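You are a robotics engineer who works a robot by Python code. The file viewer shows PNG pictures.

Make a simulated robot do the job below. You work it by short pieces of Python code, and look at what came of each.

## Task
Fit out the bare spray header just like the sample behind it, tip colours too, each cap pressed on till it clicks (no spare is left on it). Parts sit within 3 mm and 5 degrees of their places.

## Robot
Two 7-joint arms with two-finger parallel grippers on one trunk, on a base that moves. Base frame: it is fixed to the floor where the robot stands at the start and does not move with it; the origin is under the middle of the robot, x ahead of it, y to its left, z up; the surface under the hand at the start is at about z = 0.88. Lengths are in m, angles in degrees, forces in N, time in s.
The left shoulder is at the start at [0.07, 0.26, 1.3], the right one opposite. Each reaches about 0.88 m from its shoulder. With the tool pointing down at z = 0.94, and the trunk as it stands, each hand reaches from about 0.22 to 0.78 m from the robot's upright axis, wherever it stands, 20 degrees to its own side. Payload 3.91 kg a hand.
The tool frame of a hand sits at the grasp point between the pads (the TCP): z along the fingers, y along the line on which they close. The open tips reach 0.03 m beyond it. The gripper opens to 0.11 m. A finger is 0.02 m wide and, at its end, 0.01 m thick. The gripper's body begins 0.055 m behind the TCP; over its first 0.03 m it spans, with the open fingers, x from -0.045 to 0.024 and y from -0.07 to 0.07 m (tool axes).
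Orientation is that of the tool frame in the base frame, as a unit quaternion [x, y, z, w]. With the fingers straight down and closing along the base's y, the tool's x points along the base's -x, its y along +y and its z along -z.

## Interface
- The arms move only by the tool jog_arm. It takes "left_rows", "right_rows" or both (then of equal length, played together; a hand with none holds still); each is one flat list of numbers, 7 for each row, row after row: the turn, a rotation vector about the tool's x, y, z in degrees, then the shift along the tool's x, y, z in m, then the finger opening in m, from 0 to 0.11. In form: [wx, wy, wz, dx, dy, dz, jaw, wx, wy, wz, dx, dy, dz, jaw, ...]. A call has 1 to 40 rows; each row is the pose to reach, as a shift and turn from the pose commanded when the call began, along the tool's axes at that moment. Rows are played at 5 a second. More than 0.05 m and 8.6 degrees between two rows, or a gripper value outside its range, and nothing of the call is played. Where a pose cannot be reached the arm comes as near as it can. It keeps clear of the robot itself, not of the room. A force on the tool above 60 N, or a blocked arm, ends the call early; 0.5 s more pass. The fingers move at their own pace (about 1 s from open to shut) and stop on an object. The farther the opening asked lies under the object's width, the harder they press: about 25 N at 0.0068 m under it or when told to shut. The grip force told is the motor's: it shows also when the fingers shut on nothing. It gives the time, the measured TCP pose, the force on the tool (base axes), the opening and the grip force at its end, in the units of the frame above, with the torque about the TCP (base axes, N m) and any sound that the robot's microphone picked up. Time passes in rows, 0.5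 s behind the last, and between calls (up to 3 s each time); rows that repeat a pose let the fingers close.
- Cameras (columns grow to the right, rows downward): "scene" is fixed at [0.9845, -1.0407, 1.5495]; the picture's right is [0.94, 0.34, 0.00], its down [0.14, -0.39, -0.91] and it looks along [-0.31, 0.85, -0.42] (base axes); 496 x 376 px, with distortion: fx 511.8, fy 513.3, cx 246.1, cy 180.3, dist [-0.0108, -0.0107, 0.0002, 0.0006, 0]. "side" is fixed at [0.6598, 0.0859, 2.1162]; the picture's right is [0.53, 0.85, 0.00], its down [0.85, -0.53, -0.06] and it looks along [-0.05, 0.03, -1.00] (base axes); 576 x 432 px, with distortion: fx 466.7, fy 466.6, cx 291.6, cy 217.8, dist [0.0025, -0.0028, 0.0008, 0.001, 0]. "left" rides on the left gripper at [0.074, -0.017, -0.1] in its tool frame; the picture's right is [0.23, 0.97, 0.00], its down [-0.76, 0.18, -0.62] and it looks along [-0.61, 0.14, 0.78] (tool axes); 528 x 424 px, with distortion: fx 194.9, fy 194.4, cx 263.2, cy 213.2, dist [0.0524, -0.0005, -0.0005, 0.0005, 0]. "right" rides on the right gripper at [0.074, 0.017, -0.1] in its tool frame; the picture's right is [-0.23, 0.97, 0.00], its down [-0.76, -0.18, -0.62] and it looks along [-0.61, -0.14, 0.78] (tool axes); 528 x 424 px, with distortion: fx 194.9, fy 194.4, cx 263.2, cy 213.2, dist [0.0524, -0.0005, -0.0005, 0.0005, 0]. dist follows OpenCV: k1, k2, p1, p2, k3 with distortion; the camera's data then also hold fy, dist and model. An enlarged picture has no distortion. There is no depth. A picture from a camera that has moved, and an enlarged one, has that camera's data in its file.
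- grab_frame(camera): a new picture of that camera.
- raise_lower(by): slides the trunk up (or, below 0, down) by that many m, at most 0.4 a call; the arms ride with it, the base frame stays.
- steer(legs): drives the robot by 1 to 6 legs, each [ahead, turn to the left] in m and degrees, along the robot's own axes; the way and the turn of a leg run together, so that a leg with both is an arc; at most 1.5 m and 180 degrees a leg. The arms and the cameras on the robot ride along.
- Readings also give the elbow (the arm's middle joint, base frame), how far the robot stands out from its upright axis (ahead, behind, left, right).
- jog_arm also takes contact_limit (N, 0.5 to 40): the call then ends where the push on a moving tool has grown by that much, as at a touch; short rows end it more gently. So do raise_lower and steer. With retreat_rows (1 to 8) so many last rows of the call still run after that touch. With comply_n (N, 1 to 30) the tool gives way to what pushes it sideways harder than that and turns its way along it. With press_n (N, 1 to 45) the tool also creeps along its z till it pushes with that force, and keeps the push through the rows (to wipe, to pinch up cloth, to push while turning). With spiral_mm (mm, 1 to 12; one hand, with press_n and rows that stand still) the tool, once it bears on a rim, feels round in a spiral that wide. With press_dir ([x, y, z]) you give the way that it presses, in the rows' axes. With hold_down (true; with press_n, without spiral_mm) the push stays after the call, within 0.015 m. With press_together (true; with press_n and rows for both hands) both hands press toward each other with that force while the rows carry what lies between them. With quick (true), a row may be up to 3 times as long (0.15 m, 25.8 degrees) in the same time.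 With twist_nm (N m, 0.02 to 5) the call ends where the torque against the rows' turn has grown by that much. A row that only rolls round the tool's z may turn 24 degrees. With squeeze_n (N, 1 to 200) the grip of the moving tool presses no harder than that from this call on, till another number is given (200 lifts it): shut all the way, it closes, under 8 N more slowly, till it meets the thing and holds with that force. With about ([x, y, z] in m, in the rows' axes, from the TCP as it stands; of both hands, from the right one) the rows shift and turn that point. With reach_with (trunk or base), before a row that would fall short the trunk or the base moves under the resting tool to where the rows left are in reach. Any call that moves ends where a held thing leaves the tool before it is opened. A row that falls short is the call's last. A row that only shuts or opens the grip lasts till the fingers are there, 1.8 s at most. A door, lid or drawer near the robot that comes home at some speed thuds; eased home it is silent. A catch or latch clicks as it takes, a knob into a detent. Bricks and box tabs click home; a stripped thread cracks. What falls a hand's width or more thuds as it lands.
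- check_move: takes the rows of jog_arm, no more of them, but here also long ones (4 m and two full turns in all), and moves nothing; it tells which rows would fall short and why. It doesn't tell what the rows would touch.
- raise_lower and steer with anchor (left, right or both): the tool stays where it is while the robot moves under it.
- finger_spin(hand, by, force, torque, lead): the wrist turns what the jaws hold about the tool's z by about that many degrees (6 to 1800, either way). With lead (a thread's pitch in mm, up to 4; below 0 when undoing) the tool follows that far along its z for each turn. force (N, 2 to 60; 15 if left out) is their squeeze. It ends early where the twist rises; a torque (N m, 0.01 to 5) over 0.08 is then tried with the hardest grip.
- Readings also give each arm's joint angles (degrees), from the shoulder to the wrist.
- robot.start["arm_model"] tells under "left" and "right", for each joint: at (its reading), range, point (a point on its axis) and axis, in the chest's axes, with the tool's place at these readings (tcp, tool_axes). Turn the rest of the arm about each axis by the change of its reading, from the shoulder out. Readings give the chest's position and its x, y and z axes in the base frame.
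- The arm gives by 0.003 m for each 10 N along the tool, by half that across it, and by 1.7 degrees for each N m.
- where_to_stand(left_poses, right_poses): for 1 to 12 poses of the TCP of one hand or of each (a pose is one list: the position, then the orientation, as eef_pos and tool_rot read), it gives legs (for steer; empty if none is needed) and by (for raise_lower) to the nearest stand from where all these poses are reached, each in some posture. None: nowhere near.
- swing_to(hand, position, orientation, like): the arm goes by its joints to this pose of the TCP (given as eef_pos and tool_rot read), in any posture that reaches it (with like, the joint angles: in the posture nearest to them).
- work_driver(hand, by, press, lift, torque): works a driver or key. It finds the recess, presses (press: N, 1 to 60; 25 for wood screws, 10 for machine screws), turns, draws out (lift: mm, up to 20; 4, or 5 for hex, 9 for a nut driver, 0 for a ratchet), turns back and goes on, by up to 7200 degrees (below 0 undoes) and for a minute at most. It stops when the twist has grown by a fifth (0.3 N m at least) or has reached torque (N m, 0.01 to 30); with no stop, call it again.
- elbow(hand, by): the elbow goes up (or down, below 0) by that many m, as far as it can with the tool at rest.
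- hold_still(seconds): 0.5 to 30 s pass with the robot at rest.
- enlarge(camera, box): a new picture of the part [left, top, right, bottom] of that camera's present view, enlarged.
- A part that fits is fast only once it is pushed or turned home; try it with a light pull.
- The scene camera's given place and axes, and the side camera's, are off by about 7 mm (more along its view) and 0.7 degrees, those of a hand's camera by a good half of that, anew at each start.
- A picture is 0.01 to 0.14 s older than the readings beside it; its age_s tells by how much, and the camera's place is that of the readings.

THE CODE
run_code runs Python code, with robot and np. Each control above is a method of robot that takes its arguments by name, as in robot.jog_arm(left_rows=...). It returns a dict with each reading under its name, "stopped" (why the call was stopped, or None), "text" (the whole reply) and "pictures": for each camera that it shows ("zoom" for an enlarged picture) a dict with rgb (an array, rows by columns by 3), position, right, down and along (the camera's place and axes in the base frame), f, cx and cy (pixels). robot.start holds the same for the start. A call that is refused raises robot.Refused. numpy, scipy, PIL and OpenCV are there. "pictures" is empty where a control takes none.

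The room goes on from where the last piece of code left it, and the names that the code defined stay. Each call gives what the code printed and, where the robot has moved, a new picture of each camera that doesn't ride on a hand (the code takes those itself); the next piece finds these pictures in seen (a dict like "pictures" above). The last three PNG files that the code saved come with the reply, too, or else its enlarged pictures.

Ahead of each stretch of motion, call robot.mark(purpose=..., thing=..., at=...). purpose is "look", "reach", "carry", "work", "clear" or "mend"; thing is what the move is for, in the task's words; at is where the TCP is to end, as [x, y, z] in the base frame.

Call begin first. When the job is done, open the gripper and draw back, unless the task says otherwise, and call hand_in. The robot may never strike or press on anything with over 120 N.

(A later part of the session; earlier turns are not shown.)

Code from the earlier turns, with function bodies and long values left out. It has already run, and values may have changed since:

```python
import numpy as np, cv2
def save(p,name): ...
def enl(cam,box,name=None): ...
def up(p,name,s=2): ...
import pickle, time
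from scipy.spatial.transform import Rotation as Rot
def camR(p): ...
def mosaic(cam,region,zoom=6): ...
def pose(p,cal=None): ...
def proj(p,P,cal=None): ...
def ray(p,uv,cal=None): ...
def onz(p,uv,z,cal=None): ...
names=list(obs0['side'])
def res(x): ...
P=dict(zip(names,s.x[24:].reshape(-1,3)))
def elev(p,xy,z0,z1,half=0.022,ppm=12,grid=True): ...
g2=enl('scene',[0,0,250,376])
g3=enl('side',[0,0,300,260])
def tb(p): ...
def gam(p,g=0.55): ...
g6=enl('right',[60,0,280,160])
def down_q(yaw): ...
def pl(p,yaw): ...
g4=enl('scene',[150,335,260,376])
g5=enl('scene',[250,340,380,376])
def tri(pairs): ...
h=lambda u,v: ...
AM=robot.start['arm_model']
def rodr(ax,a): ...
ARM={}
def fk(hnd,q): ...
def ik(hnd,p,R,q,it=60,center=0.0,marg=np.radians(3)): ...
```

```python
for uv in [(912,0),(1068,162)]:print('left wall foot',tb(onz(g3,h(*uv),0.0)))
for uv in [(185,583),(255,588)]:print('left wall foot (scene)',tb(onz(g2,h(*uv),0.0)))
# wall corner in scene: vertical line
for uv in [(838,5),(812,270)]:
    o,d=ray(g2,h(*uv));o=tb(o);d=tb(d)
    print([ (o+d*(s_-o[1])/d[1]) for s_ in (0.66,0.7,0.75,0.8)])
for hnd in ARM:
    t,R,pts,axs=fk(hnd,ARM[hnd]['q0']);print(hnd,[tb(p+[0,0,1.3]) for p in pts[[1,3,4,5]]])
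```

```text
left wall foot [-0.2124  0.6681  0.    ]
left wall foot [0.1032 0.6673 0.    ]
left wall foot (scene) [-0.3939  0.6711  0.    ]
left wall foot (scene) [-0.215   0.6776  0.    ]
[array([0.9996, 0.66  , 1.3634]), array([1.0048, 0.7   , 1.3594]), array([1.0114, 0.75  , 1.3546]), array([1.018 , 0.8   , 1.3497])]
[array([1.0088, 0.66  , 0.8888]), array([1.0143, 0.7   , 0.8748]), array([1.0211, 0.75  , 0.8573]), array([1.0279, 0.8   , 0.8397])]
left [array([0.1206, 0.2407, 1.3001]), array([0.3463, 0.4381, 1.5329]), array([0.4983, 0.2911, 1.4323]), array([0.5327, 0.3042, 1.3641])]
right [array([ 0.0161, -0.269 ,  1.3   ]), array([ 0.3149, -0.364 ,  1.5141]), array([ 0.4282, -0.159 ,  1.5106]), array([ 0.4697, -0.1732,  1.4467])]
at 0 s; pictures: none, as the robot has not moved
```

```python
def Rz(d):a=np.radians(d);return np.array([[np.cos(a),-np.sin(a),0],[np.sin(a),np.cos(a),0],[0,0,1]])
def toolR(yaw,tilt=0):
    # in table frame; yaw 0: camera toward the robot; tilt>0: hand's top leans toward tool +x (camera side)
    return Rz(yaw)@np.diag([-1.,1,-1])@Rot.from_euler('y',-tilt,degrees=True).as_matrix()
print(toolR(0,10))
def inchest(st,p,R):
    Rb=Rz(st[2]);return Rb.T@(np.array(p)-[st[0],st[1],st[3]]),Rb.T@R
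rng=np.random.default_rng(0)
def sols(hnd,st,p,R,n=30):
    pc,Rc=inchest(st,p,R);out=[];L=ARM[hnd]['lim']
    for k in range(n):
        q,e,pts=ik(hnd,pc,Rc,rng.uniform(L[:,0],L[:,1]),it=50)
        if e<3e-4:out.append(np.r_[np.degrees(q),Rz(st[2])@pts[3]+[st[0],st[1],st[3]]])
    return np.array(sorted(out,key=lambda r:r[-1]))
np.set_printoptions(precision=2,suppress=True,linewidth=170)
stB=(0.28,-0.03,0,1.3)
for nm,p,R in [('N2',[0.538,0.073,0.99],toolR(0)),('G4',[0.943,0.139,0.917],toolR(0,5)),('Y',[0.853,0.567,0.925],toolR(0))]:
    print(nm);print(sols('left',stB,p,R,24))
```

```text
[[-0.9848  0.      0.1736]
 [ 0.      1.      0.    ]
 [-0.1736  0.     -0.9848]]
N2
[]
G4
[[  81.94    8.26 -101.55   46.12  -71.41   -0.23  129.14    0.72    0.25    1.24]
 [  85.36    7.7  -112.49   49.72  -65.52    7.52  135.55    0.73    0.25    1.26]
 [  85.45    7.71 -112.73   49.87  -65.35    7.65  135.74    0.73    0.25    1.26]
 [  92.08    5.03 -133.33   56.71  -50.15   19.61  150.      0.73    0.24    1.29]]
Y
[[  41.92   23.98   25.99   57.69   -4.65 -104.89  -30.28    0.6     0.4     1.07]
 [  42.2    24.58   18.96   56.77   16.59 -104.87  -46.49    0.6     0.4     1.07]
 [  42.3    24.64   18.45   56.57   18.08 -104.86  -47.64    0.6     0.4     1.07]
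 [  43.57   24.36   32.79   54.71  -28.58 -104.76  -11.73    0.6     0.4     1.07]
 [  44.78   25.08   34.91   52.05  -38.58 -104.51   -3.56    0.6     0.41    1.08]
 [  51.35   31.92   30.75   34.88  -68.45  -97.13   25.55    0.61    0.44    1.13]
 [  63.33   22.5    22.86   22.39   76.78  -78.82 -106.44    0.67    0.39    1.17]
 [  82.13   25.32  112.59   27.06   74.56   13.55 -145.65    0.67    0.42    1.24]
 [  80.46   41.72 -102.74   27.12  -74.57   13.47   78.03    0.65    0.46    1.24]
 [  84.45   43.18 -116.81   35.75  -67.59   21.79   87.89    0.64    0.47    1.26]
 [  86.61   43.45 -123.5    39.32  -63.5    25.18   92.62    0.64    0.47    1.27]
 [  92.81   42.78 -142.21   47.8   -49.48   32.91  106.45    0.64    0.47    1.29]]
at 0 s; pictures: none, as the robot has not moved
```

```python
def bfk(hnd,Q):
    A=ARM[hnd];N=len(Q);R=np.tile(np.eye(3),(N,1,1));t=np.zeros((N,3));pts=np.zeros((N,7,3));axs=np.zeros((N,7,3))
    for i in range(7):
        pts[:,i]=R@A['pt'][i]+t;axs[:,i]=R@A['ax'][i];ax=A['ax'][i]
        K=np.array([[0,-ax[2],ax[1]],[ax[2],0,-ax[0]],[-ax[1],ax[0],0]]);a=(Q[:,i]-A['q0'][i])[:,None,None]
        Ri=np.eye(3)+np.sin(a)*K+(1-np.cos(a))*(K@K)
        t=t+np.einsum('nij,nj->ni',R,A['pt'][i]-Ri@A['pt'][i]);R=R@Ri
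    return R@A['tcp']+t,R@A['R'],pts,axs
def bik(hnd,p,R,Q,it=50,marg=np.radians(3)):
    A=ARM[hnd];lo,hi=A['lim'][:,0]+marg,A['lim'][:,1]-marg;Q=np.clip(Q,lo,hi)
    for k in range(it+1):
        t,Rc,pts,axs=bfk(hnd,Q)
        e=np.c_[p-t,0.2*Rot.from_matrix(R@Rc.transpose(0,2,1)).as_rotvec()]
        if k==it:break
        J=np.concatenate([np.cross(axs,t[:,None]-pts),0.2*axs],2).transpose(0,2,1);w=np.ones_like(Q)
        for _ in range(2):
            Jw=J*w[:,None];dq=np.einsum('nij,ni->nj',Jw,np.linalg.solve(Jw@Jw.transpose(0,2,1)+1e-4*np.eye(6),e[...,None])[...,0])
            w[((Q<=lo)&(dq<0))|((Q>=hi)&(dq>0))]=0
        n=np.abs(dq).max(1,keepdims=True);Q=np.clip(Q+dq*np.minimum(1,0.5/np.maximum(n,1e-9)),lo,hi)
    return Q,np.linalg.norm(e,axis=1),pts
def fam(Q):
    d=np.degrees(Q)
    f=np.where(d[:,5]<-45,'D',np.where(d[:,4]<0,'U','V'))
    return np.where(d[:,1]>90,'F',f)
def rmap(hnd,z,yaw,xs,ys,n=24):
    L=ARM[hnd]['lim'];G=np.array([[x,y,z] for x in xs for y in ys])
    Q,e,pts=bik(hnd,np.repeat(G,n,0),toolR(yaw),rng.uniform(L[:,0],L[:,1],(len(G)*n,7)),40)
    f=fam(Q).reshape(len(xs),len(ys),n);ok=(e<5e-4).reshape(f.shape)
    print(hnd,'z',z,'yaw',yaw);print('     '+' '.join('%5.2f'%y for y in ys))
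    for i,x in enumerate(xs):print('%4.2f '%x+' '.join('%5s'%''.join(sorted(set(f[i,j][ok[i,j]]))) for j in range(len(ys))))
xs=np.arange(0.75,0.19,-0.05);ys=np.arange(0.6,-0.25,-0.1)
for z in (-0.21,-0.31,-0.39,-0.46):rmap('left',z,0,xs,ys)
```

```text
left z -0.21 yaw 0
      0.60  0.50  0.40  0.30  0.20  0.10  0.00 -0.10 -0.20
0.75                       D     D                        
0.70           D     D   DUV   DUV     D     D            
0.65     D     U     U    UV    UV     U     U            
0.60   DUV   FUV    UV    UV     U     U     U            
0.55   FUV   FUV    FU    UV     U     U     U            
0.50   FUV    FU    FU     U           U     U     U      
0.45   FUV   FUV   FUV    FU           U     U     U      
0.40    FV   FUV   FUV                 U           U      
0.35    FV    FV   FUV                 U     U     U      
0.30   FUV   FUV                             U     U      
0.25   FUV    FV                             U            
0.20   FUV                                                
left z -0.31 yaw 0
      0.60  0.50  0.40  0.30  0.20  0.10  0.00 -0.10 -0.20
0.75                                                      
0.70           D     D   DUV   DUV     D                  
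0.65     D   DUV    UV    UV    UV     U    DU            
0.60   DUV    UV    UV    UV     U     U     U            
0.55    UV   FUV    UV    UV           U     U            
0.50   FUV   FUV     U     U     U           U            
0.45   FUV   FUV   FUV     U           U     U     U      
0.40   FUV   FUV   FUV                 U     U     U      
0.35   FUV   FUV   FUV     V     U     U     U     U      
0.30   FUV   FUV                             U            
0.25    FV    FV                                          
0.20    FV   FUV                                          
left z -0.39 yaw 0
      0.60  0.50  0.40  0.30  0.20  0.10  0.00 -0.10 -0.20
0.75                                                      
0.70                 D     D     D     D                  
0.65          DU   DUV   DUV    DU   DUV     D            
0.60    DU   DUV   DUV    UV     U    DU    DU            
0.55   DUV    UV          UV     U     U    DU            
0.50   DUV    UV    UV    UV     U     U     U     U      
0.45    UV    UV     U     U     U           U            
0.40   FUV   FUV    UV     U           U     U     U      
0.35   FUV   FUV    UV           U     U     U     U      
0.30    FV   FUV    UV     V           U     U     U      
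0.25   FUV   FUV    UV                 U     U            
0.20    FV   FUV                                          
left z -0.46 yaw 0
      0.60  0.50  0.40  0.30  0.20  0.10  0.00 -0.10 -0.20
0.75                                                      
0.70                       D     D                        
0.65           D   DUV   DUV   DUV   DUV                  
0.60     D   DUV   DUV   DUV    DU    DU    DU            
0.55    DU   DUV    DU    DU    DU    DU    DU            
0.50    DU   DUV   DUV   DUV    DU    DU    DU            
0.45   DUV   DUV     U     U     U     U    DU    DU      
0.40   DUV    UV     U     U     U     U     U     D      
0.35   DUV    UV    UV     U                 U    DU      
0.30    UV    UV    UV     U           U     U    DU      
0.25   FUV    UV     U    DV    DU     U     U            
0.20   FUV    UV   DUV     D     D     U     U
at 0 s; pictures: none, as the robot has not moved
```

```python
def umap(hnd,z,xs,ys,n=30):
    L=ARM[hnd]['lim'].copy();G=np.array([[x,y,z] for x in xs for y in ys])
    sv=ARM[hnd]['lim'].copy();ARM[hnd]['lim']=sv.copy();ARM[hnd]['lim'][6]=[-20,20]
    L[0]=np.radians([60,170]);L[1]=np.radians([-20,80]);L[2]=np.radians([-147,-60]);L[4]=np.radians([-84,0]);L[5]=np.radians([-40,80]);L[6]=np.radians([60,220])
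    Q,e,pts=bik(hnd,np.repeat(G,n,0),toolR(0),rng.uniform(L[:,0],L[:,1],(len(G)*n,7)),40)
    ARM[hnd]['lim']=sv
    f=fam(Q).reshape(len(xs),len(ys),n);ok=(e<5e-4).reshape(f.shape)&(f=='U');Q=np.degrees(Q).reshape(len(xs),len(ys),n,7)
    print(hnd,'z',z);print('     '+' '.join('%9.2f'%y for y in ys))
    for i,x in enumerate(xs):print('%4.2f '%x+' '.join('%4d/%4d'%((Q[i,j][ok[i,j],6]%360).min(),(Q[i,j][ok[i,j],6]%360).max()) if ok[i,j].any() else ' '*9 for j in range(len(ys))))
xs=np.arange(0.72,0.17,-0.05)
for z in (-0.25,-0.31,-0.39):umap('left',z,xs,ys)
for hnd in ARM:
    q=ARM[hnd]['q0'].copy();q[6]-=np.radians(10);R=fk(hnd,q)[1];print(hnd,'j7 -10 -> yaw',np.degrees(np.arctan2(-R[1,0],-R[0,0])))
```

```text
left z -0.25
          0.60      0.50      0.40      0.30      0.20      0.10      0.00     -0.10     -0.20
0.72                                                                                          
0.67                      102/ 124  118/ 140  126/ 152  128/ 158                              
0.62             98/ 115  117/ 133  131/ 148  141/ 161  147/ 171  144/ 174                    
0.57   86/ 100  109/ 121  127/ 139  142/ 155  153/ 168  159/ 179  160/ 175                    
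0.52   95/ 104  117/ 124  135/ 143  151/ 160  164/ 174  171/ 187  173/ 192  168/ 180          
0.47  102/ 106  123/ 127  143/ 147  160/ 165  174/ 181  182/ 194  185/ 201  181/ 196          
0.42  105/ 107  127/ 129  149/ 151  169/ 171  185/ 187  194/ 200  196/ 210  192/ 205          
0.37            131/ 131  155/ 155  177/ 179  194/ 197  206/ 207  208/ 217  203/ 212          
0.32                                                    214/ 220  220/ 224  214/ 218          
0.27                                                              233/ 233                    
0.22                                                              245/ 247                    
left z -0.31
          0.60      0.50      0.40      0.30      0.20      0.10      0.00     -0.10     -0.20
0.72                                                                                          
0.67                       97/ 126  112/ 141  121/ 152  123/ 157                              
0.62             93/ 118  114/ 134  128/ 149  138/ 161  143/ 170  138/ 174                    
0.57   81/ 104  106/ 122  124/ 139  139/ 154  150/ 167  156/ 178  156/ 186                    
0.52   92/ 107  114/ 125  133/ 143  148/ 159  161/ 173  168/ 185  170/ 194  164/ 174          
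0.47   98/ 108  120/ 127  140/ 146  157/ 164  171/ 179  179/ 192  182/ 200  177/ 191          
0.42  102/ 108  124/ 128  146/ 149  166/ 169  182/ 185  191/ 199  193/ 209  189/ 200          
0.37  105/ 107  128/ 130  152/ 152  174/ 175  192/ 193  203/ 206  205/ 215  200/ 207          
0.32            130/ 130  156/ 157                      214/ 217  217/ 222  211/ 213          
0.27                                                              230/ 231                    
0.22                                                              243/ 243                    
left z -0.39
          0.60      0.50      0.40      0.30      0.20      0.10      0.00     -0.10     -0.20
0.72                                                                                          
0.67                      103/ 126   94/ 140  106/ 149  136/ 150                              
0.62             65/ 119  103/ 134  118/ 147  128/ 158  133/ 166  137/ 167                    
0.57   68/ 108   97/ 124  116/ 138  131/ 152  143/ 165  148/ 175  147/ 180                    
0.52   87/ 110  108/ 125  125/ 141  141/ 156  153/ 170  160/ 181  162/ 189                    
0.47   95/ 110  113/ 126  133/ 143  150/ 160  163/ 175  172/ 187  175/ 196  169/ 182          
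0.42   99/ 109  117/ 127  138/ 145  158/ 164  174/ 181  183/ 194  186/ 204  182/ 192          
0.37  100/ 107  120/ 126  143/ 147  166/ 168  185/ 187  195/ 202  197/ 211  193/ 200          
0.32  102/ 104  123/ 125  148/ 149  174/ 175  195/ 197  208/ 210  209/ 217  204/ 206          
0.27            123/ 123  150/ 151                      220/ 222  222/ 225                    
0.22                                                              234/ 235                    
left j7 -10 -> yaw -10.000000391431856
right j7 -10 -> yaw 10.06304551501036
at 0 s; pictures: none, as the robot has not moved
```

```python
def margmap(z,xs,ys,n=8):
    hnd='left';L=ARM[hnd]['lim'].copy();G=np.array([[x,y,z] for x in xs for y in ys])
    sv=ARM[hnd]['lim'].copy();ARM[hnd]['lim']=sv.copy();ARM[hnd]['lim'][6]=[-20,20]
    L[0]=np.radians([70,140]);L[1]=np.radians([-20,60]);L[2]=np.radians([-147,-90]);L[3]=np.radians([40,130]);L[4]=np.radians([-84,-30]);L[5]=np.radians([-10,60]);L[6]=np.radians([100,220])
    Q=rng.uniform(L[:,0],L[:,1],(len(G)*n,7));out=np.full(len(G),-1)
    for m in (0,3,6,9,12):
        Q,e,pts=bik(hnd,np.repeat(G,n,0),toolR(0),Q,25 if m==0 else 12,np.radians(m))
        ok=((e<5e-4)&(fam(Q)=='U')&(Q[:,2]<0)).reshape(-1,n).any(1);out[ok]=m
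    ARM[hnd]['lim']=sv
    return out.reshape(len(xs),len(ys))
xs=np.arange(0.74,0.15,-0.02);ys=np.arange(0.66,-0.33,-0.03)
MM={}
t0=time.time()
for z in (-0.2,-0.3,-0.39,-0.46):
    MM[z]=margmap(z,xs,ys);print('z',z);print('     '+''.join('%4d'%round(y*100) for y in ys[::2]))
    for i,x in enumerate(xs):print('%4.2f   '%x+''.join(' .' if v<0 else '%2d'%(v//3) for v in MM[z][i]))
print(time.time()-t0)
```

```text
4 4 4 4 4 4 4 4 4 4 4 4 3 1 0 . . . . .
0.42    0 0 0 1 1 2 2 3 3 4 4 4 4 4 4 4 4 4 4 4 4 4 4 4 4 3 1 0 . . . . .
0.40    . . 0 0 0 1 2 2 3 4 4 3 3 3 3 3 3 4 4 4 4 4 4 4 4 3 1 0 . . . . .
0.38    . . . . 0 0 1 2 3 3 2 2 1 1 1 2 2 3 3 4 4 4 4 4 4 3 1 0 . . . . .
0.36    . . . . . 0 1 2 3 2 1 0 0 0 0 0 1 1 2 3 4 4 4 4 4 3 1 0 . . . . .
0.34    . . . . . . 0 1 1 0 0 . . . . . 0 0 1 2 3 4 4 4 4 2 1 . . . . . .
0.32    . . . . . . . 0 0 . . . . . . . . . 0 1 2 3 4 4 3 2 1 . . . . . .
0.30    . . . . . . . 0 . . . . . . . . . . . 0 1 2 4 4 3 2 0 . . . . . .
0.28    . . . . . . . . . . . . . . . . . . . . 0 2 3 4 2 1 0 . . . . . .
0.26    . . . . . . . . . . . . . . . . . . . . . 1 2 3 2 0 . . . . . . .
0.24    . . . . . . . . . . . . . . . . . . . . . 0 1 2 1 0 . . . . . . .
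0.22    . . . . . . . . . . . . . . . . . . . . . . 1 1 0 . . . . . . . .
0.20    . . . . . . . . . . . . . . . . . . . . . . 0 0 0 . . . . . . . .
0.18    . . . . . . . . . . . . . . . . . . . . . . 0 0 . . . . . . . . .
0.16    . . . . . . . . . . . . . . . . . . . . . . . . . . . . . . . . .
z -0.3
       66  60  54  48  42  36  30  24  18  12   6   0  -6 -12 -18 -24 -30
0.74    . . . . . . . . . . . . . . . . . . . . . . . . . . . . . . . . .
0.72    . . . . . . . . . . . . . . . . . . . . . . . . . . . . . . . . .
0.70    . . . . . . . . . . 1 3 4 4 4 4 2 1 . . . . . . . . . . . . . . .
0.68    . . . . . . . 1 4 4 4 4 4 4 4 4 4 4 4 3 0 . . . . . . . . . . . .
0.66    . . . . . 0 4 4 4 4 4 4 4 4 4 4 4 4 4 4 4 2 . . . . . . . . . . .
0.64    . . . . 2 4 4 4 4 4 4 4 4 4 4 4 4 4 4 4 4 3 1 0 . . . . . . . . .
0.62    . . . 4 4 4 4 4 4 4 4 4 4 4 4 4 4 4 4 4 4 4 3 1 . . . . . . . . .
0.60    . . 4 4 4 4 4 4 4 4 4 4 4 4 4 4 4 4 4 4 4 4 4 2 0 . . . . . . . .
0.58    . 4 4 4 4 4 4 4 4 4 4 4 4 4 4 4 4 4 4 4 4 4 4 3 1 . . . . . . . .
0.56    3 4 4 4 4 4 4 4 4 4 4 4 4 4 4 4 4 4 4 4 4 4 4 4 2 0 . . . . . . .
0.54    4 4 4 4 4 4 4 4 4 4 4 4 4 4 4 4 4 4 4 4 4 4 4 4 3 1 . . . . . . .
0.52    4 4 4 4 4 4 4 4 4 4 4 4 4 4 4 4 4 4 4 4 4 4 4 4 3 2 0 . . . . . .
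0.50    4 4 4 4 4 4 4 4 4 4 4 4 4 4 4 4 4 4 4 4 4 4 4 4 4 2 0 . . . . . .
0.48    4 4 4 4 4 4 4 4 4 4 4 4 4 4 4 4 4 4 4 4 4 4 4 4 4 2 1 . . . . . .
0.46    4 4 4 4 4 4 4 4 4 4 4 4 4 4 4 4 4 4 4 4 4 4 4 4 4 2 1 . . . . . .
0.44    4 4 4 4 4 4 4 4 4 4 4 4 4 4 4 4 4 4 4 4 4 4 4 4 4 3 1 . . . . . .
0.42    4 4 4 4 4 4 4 4 4 4 4 4 4 4 4 4 4 4 4 4 4 4 4 4 4 2 1 . . . . . .
0.40    3 3 3 3 4 4 4 4 4 4 4 4 4 4 4 4 4 4 4 4 4 4 4 4 4 2 1 0 . . . . .
0.38    3 3 3 3 3 4 4 4 4 4 4 3 3 3 3 3 3 4 4 4 4 4 4 4 4 2 1 . . . . . .
0.36    2 2 2 2 3 3 4 4 4 3 2 2 1 1 1 2 2 3 3 4 4 4 4 4 3 2 1 . . . . . .
0.34    1 1 1 1 2 2 3 4 3 2 1 1 0 0 0 0 1 1 2 3 4 4 4 4 3 2 0 . . . . . .
0.32    . . . . 1 1 2 3 2 1 0 . . . . . 0 0 1 2 3 4 4 4 3 1 0 . . . . . .
0.30    . . . . . 0 2 2 0 . . . . . . . . . 0 1 2 4 4 3 2 1 0 . . . . . .
0.28    . . . . . . 0 1 . . . . . . . . . . . 0 1 3 4 3 1 0 . . . . . . .
0.26    . . . . . . . . . . . . . . . . . . . . 1 2 3 2 1 0 . . . . . . .
0.24    . . . . . . . . . . . . . . . . . . . . 0 1 2 1 0 . . . . . . . .
0.22    . . . . . . . . . . . . . . . . . . . . . 0 1 0 . . . . . . . . .
0.20    . . . . . . . . . . . . . . . . . . . . . . 0 . . . . . . . . . .
0.18    . . . . . . . . . . . . . . . . . . . . . . . . . . . . . . . . .
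0.16    . . . . . . . . . . . . . . . . . . . . . . . . . . . . . . . . .
z -0.39
       66  60  54  48  42  36  30  24  18  12   6   0  -6 -12 -18 -24 -30
0.74    . . . . . . . . . . . . . . . . . . . . . . . . . . . . . . . . .
0.72    . . . . . . . . . . . . . . . . . . . . . . . . . . . . . . . . .
0.70    . . . . . . . . . . . . . 0 0 . . . . . . . . . . . . . . . . . .
0.68    . . . . . . . . 0 3 4 4 4 4 4 4 4 3 1 . . . . . . . . . . . . . .
0.66    . . . . . . 1 4 4 4 4 4 4 4 4 4 4 4 4 4 2 . . . . . . . . . . . .
0.64    . . . . . 4 4 4 4 4 4 4 4 4 4 4 4 4 4 4 4 2 0 . . . . . . . . . .
0.62    . . . 1 4 4 4 4 4 4 4 4 4 4 4 4 4 4 4 4 4 4 1 . . . . . . . . . .
0.60    . . 2 4 4 4 4 4 4 4 4 4 4 4 4 4 4 4 4 4 4 4 3 1 . . . . . . . . .
0.58    . 2 4 4 4 4 4 4 4 4 4 4 4 4 4 4 4 4 4 4 4 4 4 2 0 . . . . . . . .
0.56    1 4 4 4 4 4 4 4 4 4 4 4 4 4 4 4 4 4 4 4 4 4 4 3 1 . . . . . . . .
0.54    4 4 4 4 4 4 4 4 4 4 4 4 4 4 4 4 4 4 4 4 4 4 4 4 2 0 . . . . . . .
0.52    4 4 4 4 4 4 4 4 4 4 4 4 4 4 4 4 4 4 4 4 4 4 4 4 3 1 . . . . . . .
0.50    4 4 4 4 4 4 4 4 4 4 4 4 4 4 4 4 4 4 4 4 4 4 4 4 3 2 0 . . . . . .
0.48    4 4 4 4 4 4 4 4 4 4 4 4 4 4 4 4 4 4 4 4 4 4 4 4 3 2 0 . . . . . .
0.46    4 4 4 4 4 4 4 4 4 4 4 4 4 4 4 4 4 4 4 4 4 4 4 4 4 2 1 . . . . . .
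0.44    4 4 4 4 4 4 4 4 4 4 4 4 4 4 4 4 4 4 4 4 4 4 4 4 4 2 1 . . . . . .
0.42    4 4 4 4 4 4 4 4 4 4 4 4 4 4 4 4 4 4 4 4 4 4 4 4 4 2 1 . . . . . .
0.40    4 4 4 4 4 4 4 4 4 4 4 4 4 4 4 4 4 4 4 4 4 4 4 4 4 2 1 . . . . . .
0.38    4 4 4 4 4 4 4 4 4 4 4 4 4 4 4 4 4 4 4 4 4 4 4 4 3 2 1 . . . . . .
0.36    4 4 4 4 4 4 4 4 4 4 4 4 4 4 4 4 4 4 4 4 4 4 4 4 3 2 1 . . . . . .
0.34    4 4 4 4 4 4 4 4 4 4 4 4 3 3 3 3 4 4 4 4 4 4 4 4 3 2 0 . . . . . .
0.32    4 4 4 4 4 4 4 4 4 4 3 3 2 2 2 2 3 3 4 4 4 4 4 4 2 1 0 . . . . . .
0.30    . . . 4 4 4 4 4 4 3 2 1 1 1 1 1 2 2 3 4 4 4 4 3 2 1 0 . . . . . .
0.28    . . . . 4 4 4 4 3 2 1 0 0 0 0 0 1 1 2 3 4 4 4 3 2 1 . . . . . . .
0.26    . . . . . . 4 3 2 1 0 0 . . . . 0 0 1 2 3 4 3 2 1 0 . . . . . . .
0.24    . . . . . . 4 2 1 0 . . . . . . . 0 1 2 3 3 2 1 0 . . . . . . . .
0.22    . . . . . . . 2 0 . . . . . . . . . 0 1 2 2 1 1 0 . . . . . . . .
0.20    . . . . . . . 1 0 . . . . . . . . . . 0 1 1 0 0 . . . . . . . . .
0.18    . . . . . . . . . . . . . . . . . . . . 0 0 0 . . . . . . . . . .
0.16    . . . . . . . . . . . . . . . . . . . . . . . . . . . . . . . . .
z -0.46
       66  60  54  48  42  36  30  24  18  12   6   0  -6 -12 -18 -24 -30
0.74    . . . . . . . . . . . . . . . . . . . . . . . . . . . . . . . . .
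0.72    . . . . . . . . . . . . . . . . . . . . . . . . . . . . . . . . .
0.70    . . . . . . . . . . . . . . . . . . . . . . . . . . . . . . . . .
0.68    . . . . . . . . . . . . 0 0 0 . . . . . . . . . . . . . . . . . .
0.66    . . . . . . . . 1 3 4 4 4 4 4 4 4 3 0 . . . . . . . . . . . . . .
0.64    . . . . . . 1 4 4 4 4 4 4 4 4 4 4 4 4 4 1 . . . . . . . . . . . .
0.62    . . . . 0 4 4 4 4 4 4 4 4 4 4 4 4 4 4 4 4 2 . . . . . . . . . . .
0.60    . . . 1 4 4 4 4 4 4 4 4 4 4 4 4 4 4 4 4 4 3 1 . . . . . . . . . .
0.58    . . 2 4 4 4 4 4 4 4 4 4 4 4 4 4 4 4 4 4 4 4 3 0 . . . . . . . . .
0.56    . 2 4 4 4 4 4 4 4 4 4 4 4 4 4 4 4 4 4 4 4 4 4 2 . . . . . . . . .
0.54    2 4 4 4 4 4 4 4 4 4 4 4 4 4 4 4 4 4 4 4 4 4 4 3 1 . . . . . . . .
0.52    4 4 4 4 4 4 4 4 4 4 4 4 4 4 4 4 4 4 4 4 4 4 4 4 2 0 . . . . . . .
0.50    4 4 4 4 4 4 4 4 4 4 4 4 4 4 4 4 4 4 4 4 4 4 4 4 3 1 . . . . . . .
0.48    4 4 4 4 4 4 4 4 4 4 4 4 4 4 4 4 4 4 4 4 4 4 4 4 3 2 . . . . . . .
0.46    4 4 4 4 4 4 4 4 4 4 4 4 4 4 4 4 4 4 4 4 4 4 4 4 3 2 0 . . . . . .
0.44    4 4 4 4 4 4 4 4 4 4 4 4 4 4 4 4 4 4 4 4 4 4 4 4 4 2 1 . . . . . .
0.42    4 4 4 4 4 4 4 4 4 4 4 4 4 4 4 4 4 4 4 4 4 4 4 4 4 2 1 . . . . . .
0.40    4 4 4 4 4 4 4 4 4 4 4 4 4 4 4 4 4 4 4 4 4 4 4 4 4 2 1 . . . . . .
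0.38    4 4 4 4 4 4 4 4 4 4 4 4 4 4 4 4 4 4 4 4 4 4 4 4 3 2 1 . . . . . .
0.36    4 4 4 4 4 4 4 4 4 4 4 4 4 4 4 4 4 4 4 4 4 4 4 4 3 2 1 . . . . . .
0.34    4 4 4 4 4 4 4 4 4 4 4 4 4 4 4 4 4 4 4 4 4 4 4 4 3 2 1 . . . . . .
0.32    4 4 4 4 4 4 4 4 4 4 4 4 4 4 4 4 4 4 4 4 4 4 4 4 3 2 1 . . . . . .
0.30    4 4 4 4 4 4 4 4 4 4 4 4 4 4 4 4 4 4 4 4 4 4 4 4 2 1 0 . . . . . .
0.28    4 4 4 4 4 4 4 4 4 4 4 4 4 4 4 4 4 4 4 4 4 4 4 3 2 1 0 . . . . . .
0.26    4 4 4 4 4 4 4 4 4 4 4 3 3 3 3 3 3 4 4 4 4 4 4 3 2 1 0 . . . . . .
0.24    . . . 4 4 4 4 4 4 4 3 2 . . 2 2 3 3 4 4 4 4 3 2 1 0 . . . . . . .
0.22    . . . . . 4 4 4 4 3 2 . . . . . 2 2 3 4 4 3 2 1 1 0 . . . . . . .
0.20    . . . . . 4 4 4 3 2 . . . . . . . 2 3 4 3 2 2 1 0 . . . . . . . .
0.18    . . . . . . 4 4 3 . . . . . . . . . 2 3 2 1 1 0 . . . . . . . . .
0.16    . . . . . . . 4 2 . . . . . . . . . . 2 1 1 0 . . . . . . . . . .
28.564146280288696
at 0 s; pictures: none, as the robot has not moved
```

```python
from scipy.interpolate import RegularGridInterpolator
xs=np.arange(0.16,0.75,0.02);ys=np.arange(-0.18,0.85,0.03);zs=[-0.52,-0.46,-0.40,-0.34,-0.28,-0.2]
VOL=np.array([margmap(z,xs,ys,6) for z in zs]).astype(float);VOL[VOL<0]=-6
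pickle.dump((xs,ys,zs,VOL),open('vol.pkl','wb'))
RI=RegularGridInterpolator((zs,xs,ys),VOL,bounds_error=False,fill_value=-6)
T={n:tb(P[n]) for n in names}
def marg(hnd,S,p):
    c,s=np.cos(np.radians(S[:,2])),np.sin(np.radians(S[:,2]));da,ds=p[0]-S[:,0],p[1]-S[:,1]
    x=c*da+s*ds;y=-s*da+c*ds
    if hnd=='right':y=-y
    return np.where(x<0.25,-6,RI(np.c_[p[2]-S[:,3],x,y]))
S=np.array([[a,s,p,H] for a in np.arange(-0.04,0.34,0.02) for s in np.arange(-0.2,0.26,0.03) for p in range(-35,50,5) for H in (1.3,1.36,1.41)])
S=S[S[:,1]+0.26*np.cos(np.radians(S[:,2]))+0.07*np.sin(np.radians(S[:,2]))<0.47]
MG={}
for hnd in ('left','right'):
    for n in names:
        if n[0] in 'bS':continue
        p=T[n].copy()
        if n[0]=='N':m=np.minimum(marg(hnd,S,[p[0],p[1],0.99]),marg(hnd,S,[p[0],p[1],1.05]))
        else:
            if n=='G4':p[0]-=0.02
            if n=='Gn':p[0]+=0.05
            m=np.minimum(marg(hnd,S,[p[0],p[1],0.92]),marg(hnd,S,[p[0],p[1],1.0]))
        MG[hnd,n]=m
print(len(S))
```

```text
14193
at 0 s; pictures: none, as the robot has not moved
```

```python
import itertools
def pair(a,b):return np.maximum(*[np.minimum(MG[hnd,a],MG[hnd,b]) for hnd in ('left','right')])
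Ns=['N%d'%i for i in range(5)]
PR={(a,b):pair(a,b) for a in ['T0','T1','T2','T3','T4','G0','G1','G2','G3','G4','Y','R1','R2','B1','B2','Gn','C0','C1','C2','C3','C4'] for b in Ns}
def assign(srcs,dsts=Ns):
    return np.max([np.min([PR[a,b] for a,b in zip(srcs,p)],0) for p in itertools.permutations(dsts,len(srcs))],0)
st=assign(['T0','T1','T2','T3','T4'])
gA=assign(['G0','G1','G2','G3'])
tips=np.min([PR['Y','N4'],PR['Gn','N1'],np.maximum(PR['R1','N2'],PR['R2','N2']),assign(['B1','B2'],['N0','N3'])],0)
caps=assign(['C0','C1','C2','C3','C4'])
g4=assign(['G4'])
def best(m,lab):
    print(lab,'max',m.max())
    i=np.where(m>=m.max()-0.7)[0]
    print(len(i),S[i].min(0),S[i].max(0));print(S[i[np.argsort(-m[i])[:6]]])
best(st,'strainers');best(np.minimum(st,gA),'strainers+4 gaskets');best(tips,'tips');best(np.minimum(tips,g4),'tips+g4');best(np.min([tips,g4,caps],0),'tips+g4+caps');best(caps,'caps');best(np.minimum(tips,caps),'tips+caps')
```

```text
strainers max 12.0
457 [ -0.04  -0.14 -10.     1.3 ] [ 0.16  0.22 40.    1.41]
[[ 0.04  0.07 20.    1.36]
 [ 0.02  0.19 20.    1.41]
 [ 0.02  0.19 15.    1.41]
 [ 0.02  0.07 25.    1.41]
 [ 0.    0.07 20.    1.41]
 [ 0.    0.07 30.    1.41]]
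strainers+4 gaskets max 11.999999999999998
40 [ 0.    0.01 -5.    1.3 ] [ 0.12  0.19 20.    1.41]
[[ 0.1   0.16  5.    1.41]
 [ 0.1   0.19 -5.    1.41]
 [ 0.1   0.19  0.    1.41]
 [ 0.12  0.19 -5.    1.41]
 [ 0.08  0.16  0.    1.36]
 [ 0.1   0.16  0.    1.41]]
tips max 1.0876191085683722
2 [  0.24   0.04 -30.     1.41] [0.24 0.25 0.   1.41]
[[  0.24   0.04   0.     1.41]
 [  0.24   0.25 -30.     1.41]]
tips+g4 max 0.4189292353776427
1 [  0.24   0.25 -30.     1.41] [  0.24   0.25 -30.     1.41]
[[  0.24   0.25 -30.     1.41]]
tips+g4+caps max -1.885512637900157
3 [  0.2    0.13 -20.     1.3 ] [  0.22   0.19 -20.     1.41]
[[  0.22   0.16 -20.     1.41]
 [  0.2    0.13 -20.     1.41]
 [  0.2    0.19 -20.     1.3 ]]
caps max 8.32451280328223
1 [0.16 0.19 5.   1.41] [0.16 0.19 5.   1.41]
[[0.16 0.19 5.   1.41]]
tips+caps max -1.2725557803008245
7 [  0.18   0.07 -20.     1.3 ] [ 0.24  0.16 -5.    1.41]
[[  0.18   0.1   -5.     1.3 ]
 [  0.2    0.13 -10.     1.3 ]
 [  0.24   0.07  -5.     1.41]
 [  0.2    0.13 -20.     1.41]
 [  0.22   0.07 -10.     1.41]
 [  0.2    0.1  -15.     1.41]]
at 0 s; pictures: none, as the robot has not moved
```

```python
def show(stands):
    Sx=np.array(stands,float)
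    nm=[n for n in names if n[0] not in 'bS' and n!='O']
    print(' '*34+' '.join('%3s'%n for n in nm))
    for k,s_ in enumerate(stands):
        for hnd in ('left','right'):
            row=[]
            for n in nm:
                p=T[n].copy();zz=(0.99,1.05) if n[0]=='N' else (0.92,1.0)
                if n=='G4':p[0]-=0.02
                if n=='Gn':p[0]+=0.05
                m=min(marg(hnd,Sx[k:k+1],[p[0],p[1],z])[0] for z in zz);row.append('%3d'%m if m>=0 else '  .')
            print('%-27s %-6s'%(s_,hnd)+' '.join(row))
show([(a,s,0,H) for s in (0.1,0.16) for a in (0.1,0.2,0.24,0.28) for H in (1.3,1.41)])
# best stand for each hard transfer
for k in [('Y','N4'),('R1','N2'),('B1','N3'),('B2','N0'),('B2','N3'),('B1','N0'),('Gn','N1')]:best(PR[k],str(k))
best(g4,'g4')
```

```text
N0  N1  N2  N3  N4  G0  G1  G2  G3  G4   Y  R1  R2  B1  B2  Gn  C0  C1  C2  C3  C4  T0  T1  T2  T3  T4
(0.1, 0.1, 0, 1.3)          left    .   6  12  12  12   7  11  11  11   .   .  12   .   .   .   .   .   .   .   .   .   .   .   .   .   .
(0.1, 0.1, 0, 1.3)          right  12  12  12  12   4   7  11   .   .   .   .   .   .   .   .   .  11  11  11  12   .  11  12  11  12  12
(0.1, 0.1, 0, 1.41)         left    .   5  11  11  12  12  12  12  12   .   .   .   .   .   .   .   .   .   .   .   .   .   .   .   .   .
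(0.1, 0.1, 0, 1.41)         right  12  12  12  12   3   8  12   .   .   .   .   .   .   .   .   .  11  11  12   3   .  11  12  11  12  12
(0.2, 0.1, 0, 1.3)          left    .   4  11  11   5   .   .   .  12   .   8  12   .  12  12   .   .   .   .   .   .   .   .   .   .   .
(0.2, 0.1, 0, 1.3)          right   0   6  11  10   1   .   .   .   .   .   .   .   .   .   .  12   .   .  11  12  10  11  12  11  11  11
(0.2, 0.1, 0, 1.41)         left    .   4  11  12  10   .   .   7  12   .   .  12   .   1   .   .   .   .   .   .   .   .   .   .   .   .
(0.2, 0.1, 0, 1.41)         right   8  11  12  10   1   .   .   .   .   .   .   .   .   .   .   3   5   9  12  11   0  11  12  12  12  12
(0.24, 0.1, 0, 1.3)         left    .   2   9   6   .   .   .   .   6   .  11  12  11  12  12   .   .   .   .   .   8   .   .   .   .   .
(0.24, 0.1, 0, 1.3)         right   .   0   8   7   0   .   .   .   .   .   .   .   .   .   .  12   .   .  11  12  11   7   9  11  11   9
(0.24, 0.1, 0, 1.41)        left    .   2   9  11   6   .   .   1  11   .   9  12   2  11  11   .   .   .   .   .   .   .   .   .   .   .
(0.24, 0.1, 0, 1.41)        right   2   7  11   7   0   .   .   .   .   .   .   .   .   .   .  11   .   .  12  12  10  11  12  11  12  12
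(0.28, 0.1, 0, 1.3)         left    .   .   5   0   .   .   .   .   .   6  12  11  11  12  12   .   .   .   .   .  12   .   .   .   .   .
(0.28, 0.1, 0, 1.3)         right   .   .   3   4   .   .   .   .   .   .   .   .   .   .   .  12   .   .  11  11  11   0   2   4   8   7
(0.28, 0.1, 0, 1.41)        left    .   .   5   8   .   .   .   .  10   .  11  12  12  12  12   .   .   .   .   .   8   .   .   .   .   .
(0.28, 0.1, 0, 1.41)        right   .   1   9   4   .   .   .   .   .   .   .   .   .   .   .  12   .   .  12  12  12  11  11  12  12  12
(0.1, 0.16, 0, 1.3)         left    .   .   7  12  12   8   7  12  12   .   .  12   .   .   .   .   .   .   .   .   .   .   .   .   .   .
(0.1, 0.16, 0, 1.3)         right  12  11  12  12  11   7  11   .   .   .   .   .   .   .   .   .  11  10  11  12   .  12  12  11  12  11
(0.1, 0.16, 0, 1.41)        left    .   .   6  11  11   9   7  11  12   .   .   .   .   .   .   .   .   .   .   .   .   .   .   .   .   .
(0.1, 0.16, 0, 1.41)        right  11  11  12  12  11  11  12   .   .   .   .   .   .   .   .   .  11  11  12   .   .  11  12  12  12  11
(0.2, 0.16, 0, 1.3)         left    .   .   5  12  10   .   .   .  11   .  11  12   .  10   5   .   .   .   .   .   .   .   .   .   .   .
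(0.2, 0.16, 0, 1.3)         right   .   1   7  11   9   .   .   .   .   .   .   .   .   .   .  12   .   0  11  12  11  12  11  12  11  10
(0.2, 0.16, 0, 1.41)        left    .   .   5  12  11   .   .   6  12   .   1  12   .   .   .   .   .   .   .   .   .   .   .   .   .   .
(0.2, 0.16, 0, 1.41)        right   6   9  11  12   9   .   .   .   .   .   .   .   .   .   .   8   7  11  12  12   9  12  12  12  12  12
(0.24, 0.16, 0, 1.3)        left    .   .   2  10   5   .   .   .   6   .  11  12  12  12  11   .   .   .   .   .   .   .   .   .   .   .
(0.24, 0.16, 0, 1.3)        right   .   .   1   9   6   .   .   .   .   .   .   .   .   .   .  12   .   .  11  11  11   9  11  11   9   7
(0.24, 0.16, 0, 1.41)       left    .   .   3  10  10   .   .   1  12   .  12  12   2  10   4   .   .   .   .   .   .   .   .   .   .   .
(0.24, 0.16, 0, 1.41)       right   .   2   7  11   6   .   .   .   .   .   .   .   .   .   .  12   2   .  12  12  12  11  12  12  12  11
(0.28, 0.16, 0, 1.3)        left    .   .   .   6   .   .   .   .   .   .  11  11  12  12  12   .   .   .   .   .   2   .   .   .   .   .
(0.28, 0.16, 0, 1.3)        right   .   .   .   4   3   .   .   .   .   2   .   .   .   .   5  12   .   .  11  12  11   3   6   9   6   4
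(0.28, 0.16, 0, 1.41)       left    .   .   .   6   8   .   .   .  11   .  12  12  12  12  11   .   .   .   .   .   .   .   .   .   .   .
(0.28, 0.16, 0, 1.41)       right   .   .   3   9   3   .   .   .   .   .   .   .   .   .   .  12   .   .  12  12  12  12  12  11  12  11
('Y', 'N4') max 12.0
61 [  0.06   0.16 -35.     1.3 ] [ 0.26  0.25 10.    1.41]
[[  0.12   0.25 -25.     1.41]
 [  0.16   0.19  -5.     1.3 ]
 [  0.12   0.25 -30.     1.41]
 [  0.2    0.22 -10.     1.41]
 [  0.18   0.22 -15.     1.41]
 [  0.18   0.19  -5.     1.36]]
('R1', 'N2') max 12.000000000000002
1282 [ -0.04  -0.05 -35.     1.3 ] [ 0.28  0.25 25.    1.41]
[[  0.04   0.07 -25.     1.36]
 [  0.1    0.13 -15.     1.41]
 [  0.1    0.13 -15.     1.3 ]
 [  0.1    0.13 -20.     1.41]
 [  0.1    0.13 -20.     1.3 ]
 [  0.1    0.13 -25.     1.41]]
('B1', 'N3') max 12.000000000000002
229 [  0.06  -0.08 -35.     1.3 ] [ 0.32  0.25 45.    1.41]
[[  0.16   0.22 -30.     1.41]
 [  0.08   0.22 -35.     1.36]
 [  0.1    0.19 -25.     1.3 ]
 [  0.08   0.22 -30.     1.3 ]
 [  0.12   0.25 -35.     1.36]
 [  0.12   0.22 -20.     1.3 ]]
('B2', 'N0') max 12.000000000000002
862 [  0.04  -0.14 -35.     1.3 ] [ 0.28  0.25 15.    1.41]
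[[  0.18   0.16 -35.     1.3 ]
 [  0.14   0.19 -30.     1.3 ]
 [  0.06   0.07 -35.     1.3 ]
 [  0.06   0.04 -30.     1.3 ]
 [  0.06   0.04 -35.     1.3 ]
 [  0.14   0.01 -25.     1.36]]
('B2', 'N3') max 12.0
318 [  0.06  -0.17 -35.     1.3 ] [ 0.32  0.25 45.    1.41]
[[  0.32  -0.11  45.     1.41]
 [  0.08   0.22 -35.     1.36]
 [  0.12   0.19 -20.     1.3 ]
 [  0.12   0.22 -35.     1.41]
 [  0.12   0.22 -30.     1.41]
 [  0.28  -0.08  45.     1.41]]
('B1', 'N0') max 12.0
739 [  0.06  -0.11 -35.     1.3 ] [0.28 0.25 5.   1.41]
[[  0.06   0.04 -35.     1.3 ]
 [  0.06   0.07 -35.     1.3 ]
 [  0.08   0.04 -30.     1.3 ]
 [  0.08   0.04 -25.     1.3 ]
 [  0.08   0.1  -30.     1.3 ]
 [  0.08   0.1  -30.     1.36]]
('Gn', 'N1') max 12.0
596 [  0.04  -0.2  -35.     1.3 ] [ 0.32  0.25 45.    1.41]
[[  0.3   -0.2   45.     1.41]
 [  0.08   0.1  -35.     1.3 ]
 [  0.08  -0.05  40.     1.41]
 [  0.1   -0.08  40.     1.41]
 [  0.12  -0.17  40.     1.36]
 [  0.26   0.19 -35.     1.41]]
g4 max 12.0
720 [  0.12  -0.2  -35.     1.3 ] [ 0.32  0.25 45.    1.41]
[[  0.16  -0.02  45.     1.3 ]
 [  0.32  -0.14  45.     1.41]
 [  0.14   0.16 -35.     1.3 ]
 [  0.16   0.04 -35.     1.41]
 [  0.16   0.1  -35.     1.3 ]
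 [  0.16   0.1  -35.     1.36]]
at 0 s; pictures: none, as the robot has not moved
```

```python
show([(a,s,p,H) for (a,s) in ((0.14,0.13),(0.17,0.13),(0.19,0.10)) for H in (1.33,1.39) for p in (10,0,-15,-25,-33)])
```

```text
4, 0.13, 0, 1.33)       left    .   1  11  12  12   .   7   7  12   .   .  11   .   .   .   .   .   .   .   .   .   .   .   .   .   .
(0.14, 0.13, 0, 1.33)       right  11  11  12  12   7   .  10   .   .   .   .   .   .   .   .   .   8  11  12  12   .  12  12  11  12  12
(0.14, 0.13, -15, 1.33)     left    6  12  12  12   6   .  11   .  11   .   9  12   2  12  11   .   .   .   .   .   7   .   .   .   .   .
(0.14, 0.13, -15, 1.33)     right  12  12  11   3   .   .   9   .   .   .   .   .   .   .   .   .  12  12  11   .   .  12  12  12  11  11
(0.14, 0.13, -25, 1.33)     left   12  12  12   4   .   .   5   .   8   .  11  12  12  11  12   2   0   .   .   .  11   .   .   .   .   .
(0.14, 0.13, -25, 1.33)     right  12  12   3   .   .   .   2   .   .   .   .   .   .   .   .   .  12  12   .   .   .  11  12  11  11  12
(0.14, 0.13, -33, 1.33)     left   11  11   6   .   .   .   .   .   3  10  11  10  12  12  11  11   9   .   .   .  12   7   .   .   .   .
(0.14, 0.13, -33, 1.33)     right  11   3   .   .   .   .   .   .   .   .   .   .   .   .   .   .  11  12   .   .   .  11  11  11  10   7
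(0.14, 0.13, 10, 1.39)      left    .   .   1  11  12   .   1  11  12   .   .   .   .   .   .   .   .   .   .   .   .   .   .   .   .   .
(0.14, 0.13, 10, 1.39)      right   5  10  12  12  12   .  10   .   .   .   .   .   .   .   .   6   6   9  12  12   9  11  12  12  12  11
(0.14, 0.13, 0, 1.39)       left    .   1  11  12  11   .   7  11  11   .   .  11   .   .   .   .   .   .   .   .   .   .   .   .   .   .
(0.14, 0.13, 0, 1.39)       right  11  12  11  12   7   .  11   .   .   .   .   .   .   .   .   .  11  11  12  11   .  11  11  12  11  11
(0.14, 0.13, -15, 1.39)     left    6  12  12  12   9   .  11   3  12   .   3  12   .   9   6   .   .   .   .   .   .   .   .   .   .   .
(0.14, 0.13, -15, 1.39)     right  11  12  11   3   .   .   9   .   .   .   .   .   .   .   .   .  11  12   8   .   .  11  11  12  11  12
(0.14, 0.13, -25, 1.39)     left   12  12  11   8   0   .  10   .  11   .  11  12  10  12  11   .   .   .   .   .  11   .   .   .   .   .
(0.14, 0.13, -25, 1.39)     right  12  12   3   .   .   .   3   .   .   .   .   .   .   .   .   .  12  12   .   .   .  11  12  11  11  10
(0.14, 0.13, -33, 1.39)     left   11  12  10   1   .   .   6   .   9   2  12  12  11  11  12   9   8   .   .   .  12   2   .   .   .   .
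(0.14, 0.13, -33, 1.39)     right  11   3   .   .   .   .   .   .   .   .   .   .   .   .   .   .  12  11   .   .   .   9  10  10   3   .
(0.17, 0.13, 10, 1.33)      left    .   .   1   9  12   .   .  10  12   .   .  12   .   .   .   .   .   .   .   .   .   .   .   .   .   .
(0.17, 0.13, 10, 1.33)      right   .   0   7  12  12   .   .   .   .   .   .   .   .   .   .  12   .   .  11  12  12  12  11  11  10  10
(0.17, 0.13, 0, 1.33)       left    .   1   9  11  12   .   4   2  11   .   .  11   .   .   .   .   .   .   .   .   .   .   .   .   .   .
(0.17, 0.13, 0, 1.33)       right   5   9  11  12   6   .   7   .   .   .   .   .   .   .   .   6   1   9  12  12   8  12  12  11  12  11
(0.17, 0.13, -15, 1.33)     left    5  11  11   9   .   .  10   .  10   .  11  11  11  12  12   .   .   .   .   .  12   .   .   .   .   .
(0.17, 0.13, -15, 1.33)     right  11  11  10   3   .   .   6   .   .   .   .   .   .   .   .   .  11  12  11  10   .  12  12  11  12  12
(0.17, 0.13, -25, 1.33)     left   11  12  10   .   .   .   2   .   3   9  11  11  12  12  11  11   .   .   .   .  12   .   .   .   .   .
(0.17, 0.13, -25, 1.33)     right  11  11   4   .   .   .   1   .   .   .   .   .   .   .   .   .  12  12   7   .   .  12  12  12  11  12
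(0.17, 0.13, -33, 1.33)     left   12  11   2   .   .   .   .   .   .  12  10   7  12  12  12  12   8   .   2   .  12   8   .   .   .   .
(0.17, 0.13, -33, 1.33)     right  12   5   .   .   .   .   .   .   .   .   .   .   .   .   .   .  11  12   .   .   .  12  12  12  12  12
(0.17, 0.13, 10, 1.39)      left    .   .   1   9  12   .   .  11  12   .   .  10   .   .   .   .   .   .   .   .   .   .   .   .   .   .
(0.17, 0.13, 10, 1.39)      right   1   6  10  12  12   .   7   .   .   .   .   .   .   .   .  11   3   .  12  11  11  11  11  11  12  12
(0.17, 0.13, 0, 1.39)       left    .   1   9  11  11   .   6   9  12   .   .  11   .   .   .   .   .   .   .   .   .   .   .   .   .   .
(0.17, 0.13, 0, 1.39)       right  10  11  11  11   6   .  11   .   .   .   .   .   .   .   .   .   9  11  11  11   .  11  12  11  12  12
(0.17, 0.13, -15, 1.39)     left    5  12  11  11   5   .  11   .  11   .  11  11   9  12  12   .   .   .   .   .   9   .   .   .   .   .
(0.17, 0.13, -15, 1.39)     right  11  12  10   3   .   .   8   .   .   .   .   .   .   .   .   .  11  12  11   3   .  12  11  11  11  11
(0.17, 0.13, -25, 1.39)     left   11  12  11   4   .   .   9   .   9   .  12  11  12  11  11   6   .   .   .   .  11   .   .   .   .   .
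(0.17, 0.13, -25, 1.39)     right  11  11   4   .   .   .   2   .   .   .   .   .   .   .   .   .  12  12   .   .   .  11  12  11  11  12
(0.17, 0.13, -33, 1.39)     left   12  11   8   .   .   .   4   .   .  11  12  11  12  12  12  11   7   .   .   .  11   4   .   .   .   .
(0.17, 0.13, -33, 1.39)     right  12   5   .   .   .   .   .   .   .   .   .   .   .   .   .   .  11  12   .   .   .  12  11  11  11   9
(0.19, 0.1, 10, 1.33)       left    .   .   5  12  12   .   .   6  12   .   .  12   .   .   .   .   .   .   .   .   .   .   .   .   .   .
(0.19, 0.1, 10, 1.33)       right   .   0   8  12  10   .   .   .   .   .   .   .   .   .   .  12   .   .  12  12  12  11  11  11  10   9
(0.19, 0.1, 0, 1.33)        left    .   5  12  12   8   .   6   .  11   .   1  11   .   9   9   .   .   .   .   .   .   .   .   .   .   .
(0.19, 0.1, 0, 1.33)        right   3   9  12  10   2   .   7   .   .   .   .   .   .   .   .  10   .   3  11  12   6  11  12  11  12  11
(0.19, 0.1, -15, 1.33)      left    8  12  11   2   .   .   4   .   6   .  11  12  12  12  12   6   .   .   .   .  12   .   .   .   .   .
(0.19, 0.1, -15, 1.33)      right  12  12   8   .   .   .   2   .   .   .   .   .   .   .   .   .  10  11  12  11   .  12  12  12  12  12
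(0.19, 0.1, -25, 1.33)      left   11  11   3   .   .   .   .   .   0  12  11  11  12  11  12  12   3   .   .   .  12   2   .   .   .   .
(0.19, 0.1, -25, 1.33)      right  11   8   .   .   .   .   .   .   .   .   .   .   .   .   .   .  11  12   9   1   .  12  12  12  12  12
(0.19, 0.1, -33, 1.33)      left   12   7   .   .   .   .   .   .   .  12   7   .  11  12  12  12  11   .  11   .  11  11   4   .   .   .
(0.19, 0.1, -33, 1.33)      right  10   2   .   .   .   .   .   .   .   .   .   .   .   .   .   .  11  12   .   .   .  11  11  12  12  11
(0.19, 0.1, 10, 1.39)       left    .   .   5  12  11   .   .  11  12   .   .  12   .   .   .   .   .   .   .   .   .   .   .   .   .   .
(0.19, 0.1, 10, 1.39)       right   .   4  11  12  10   .   .   .   .   .   .   .   .   .   .  11   .   .  11  12  12  12  11  12  11  11
(0.19, 0.1, 0, 1.39)        left    .   5  11  11  10   .   6   6  11   .   .  12   .   .   .   .   .   .   .   .   .   .   .   .   .   .
(0.19, 0.1, 0, 1.39)        right   8  11  12  10   2   .   9   .   .   .   .   .   .   .   .   3   4   9  11  11   1  11  11  11  11  11
(0.19, 0.1, -15, 1.39)      left    8  12  11   5   .   .   9   .  11   .  12  11  11  12  12   .   .   .   .   .  12   .   .   .   .   .
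(0.19, 0.1, -15, 1.39)      right  12  12   8   .   .   .   2   .   .   .   .   .   .   .   .   .  11  11  12  11   .  12  11  12  11  11
(0.19, 0.1, -25, 1.39)      left   11  12   6   .   .   .   .   .   6  10  12  11  11  11  12  11   3   .   .   .  12   .   .   .   .   .
(0.19, 0.1, -25, 1.39)      right  11   8   .   .   .   .   .   .   .   .   .   .   .   .   .   .  11  12   5   .   .  11  12  11  12  12
(0.19, 0.1, -33, 1.39)      left   12  10   0   .   .   .   .   .   .  11  11   8  11  12  12  12  11   .   8   .  12  11   .   .   .   .
(0.19, 0.1, -33, 1.39)      right  10   2   .   .   .   .   .   .   .   .   .   .   .   .   .   .  12  12   .   .   .  12  11  11  12  11
at 0 s; pictures: none, as the robot has not moved
```

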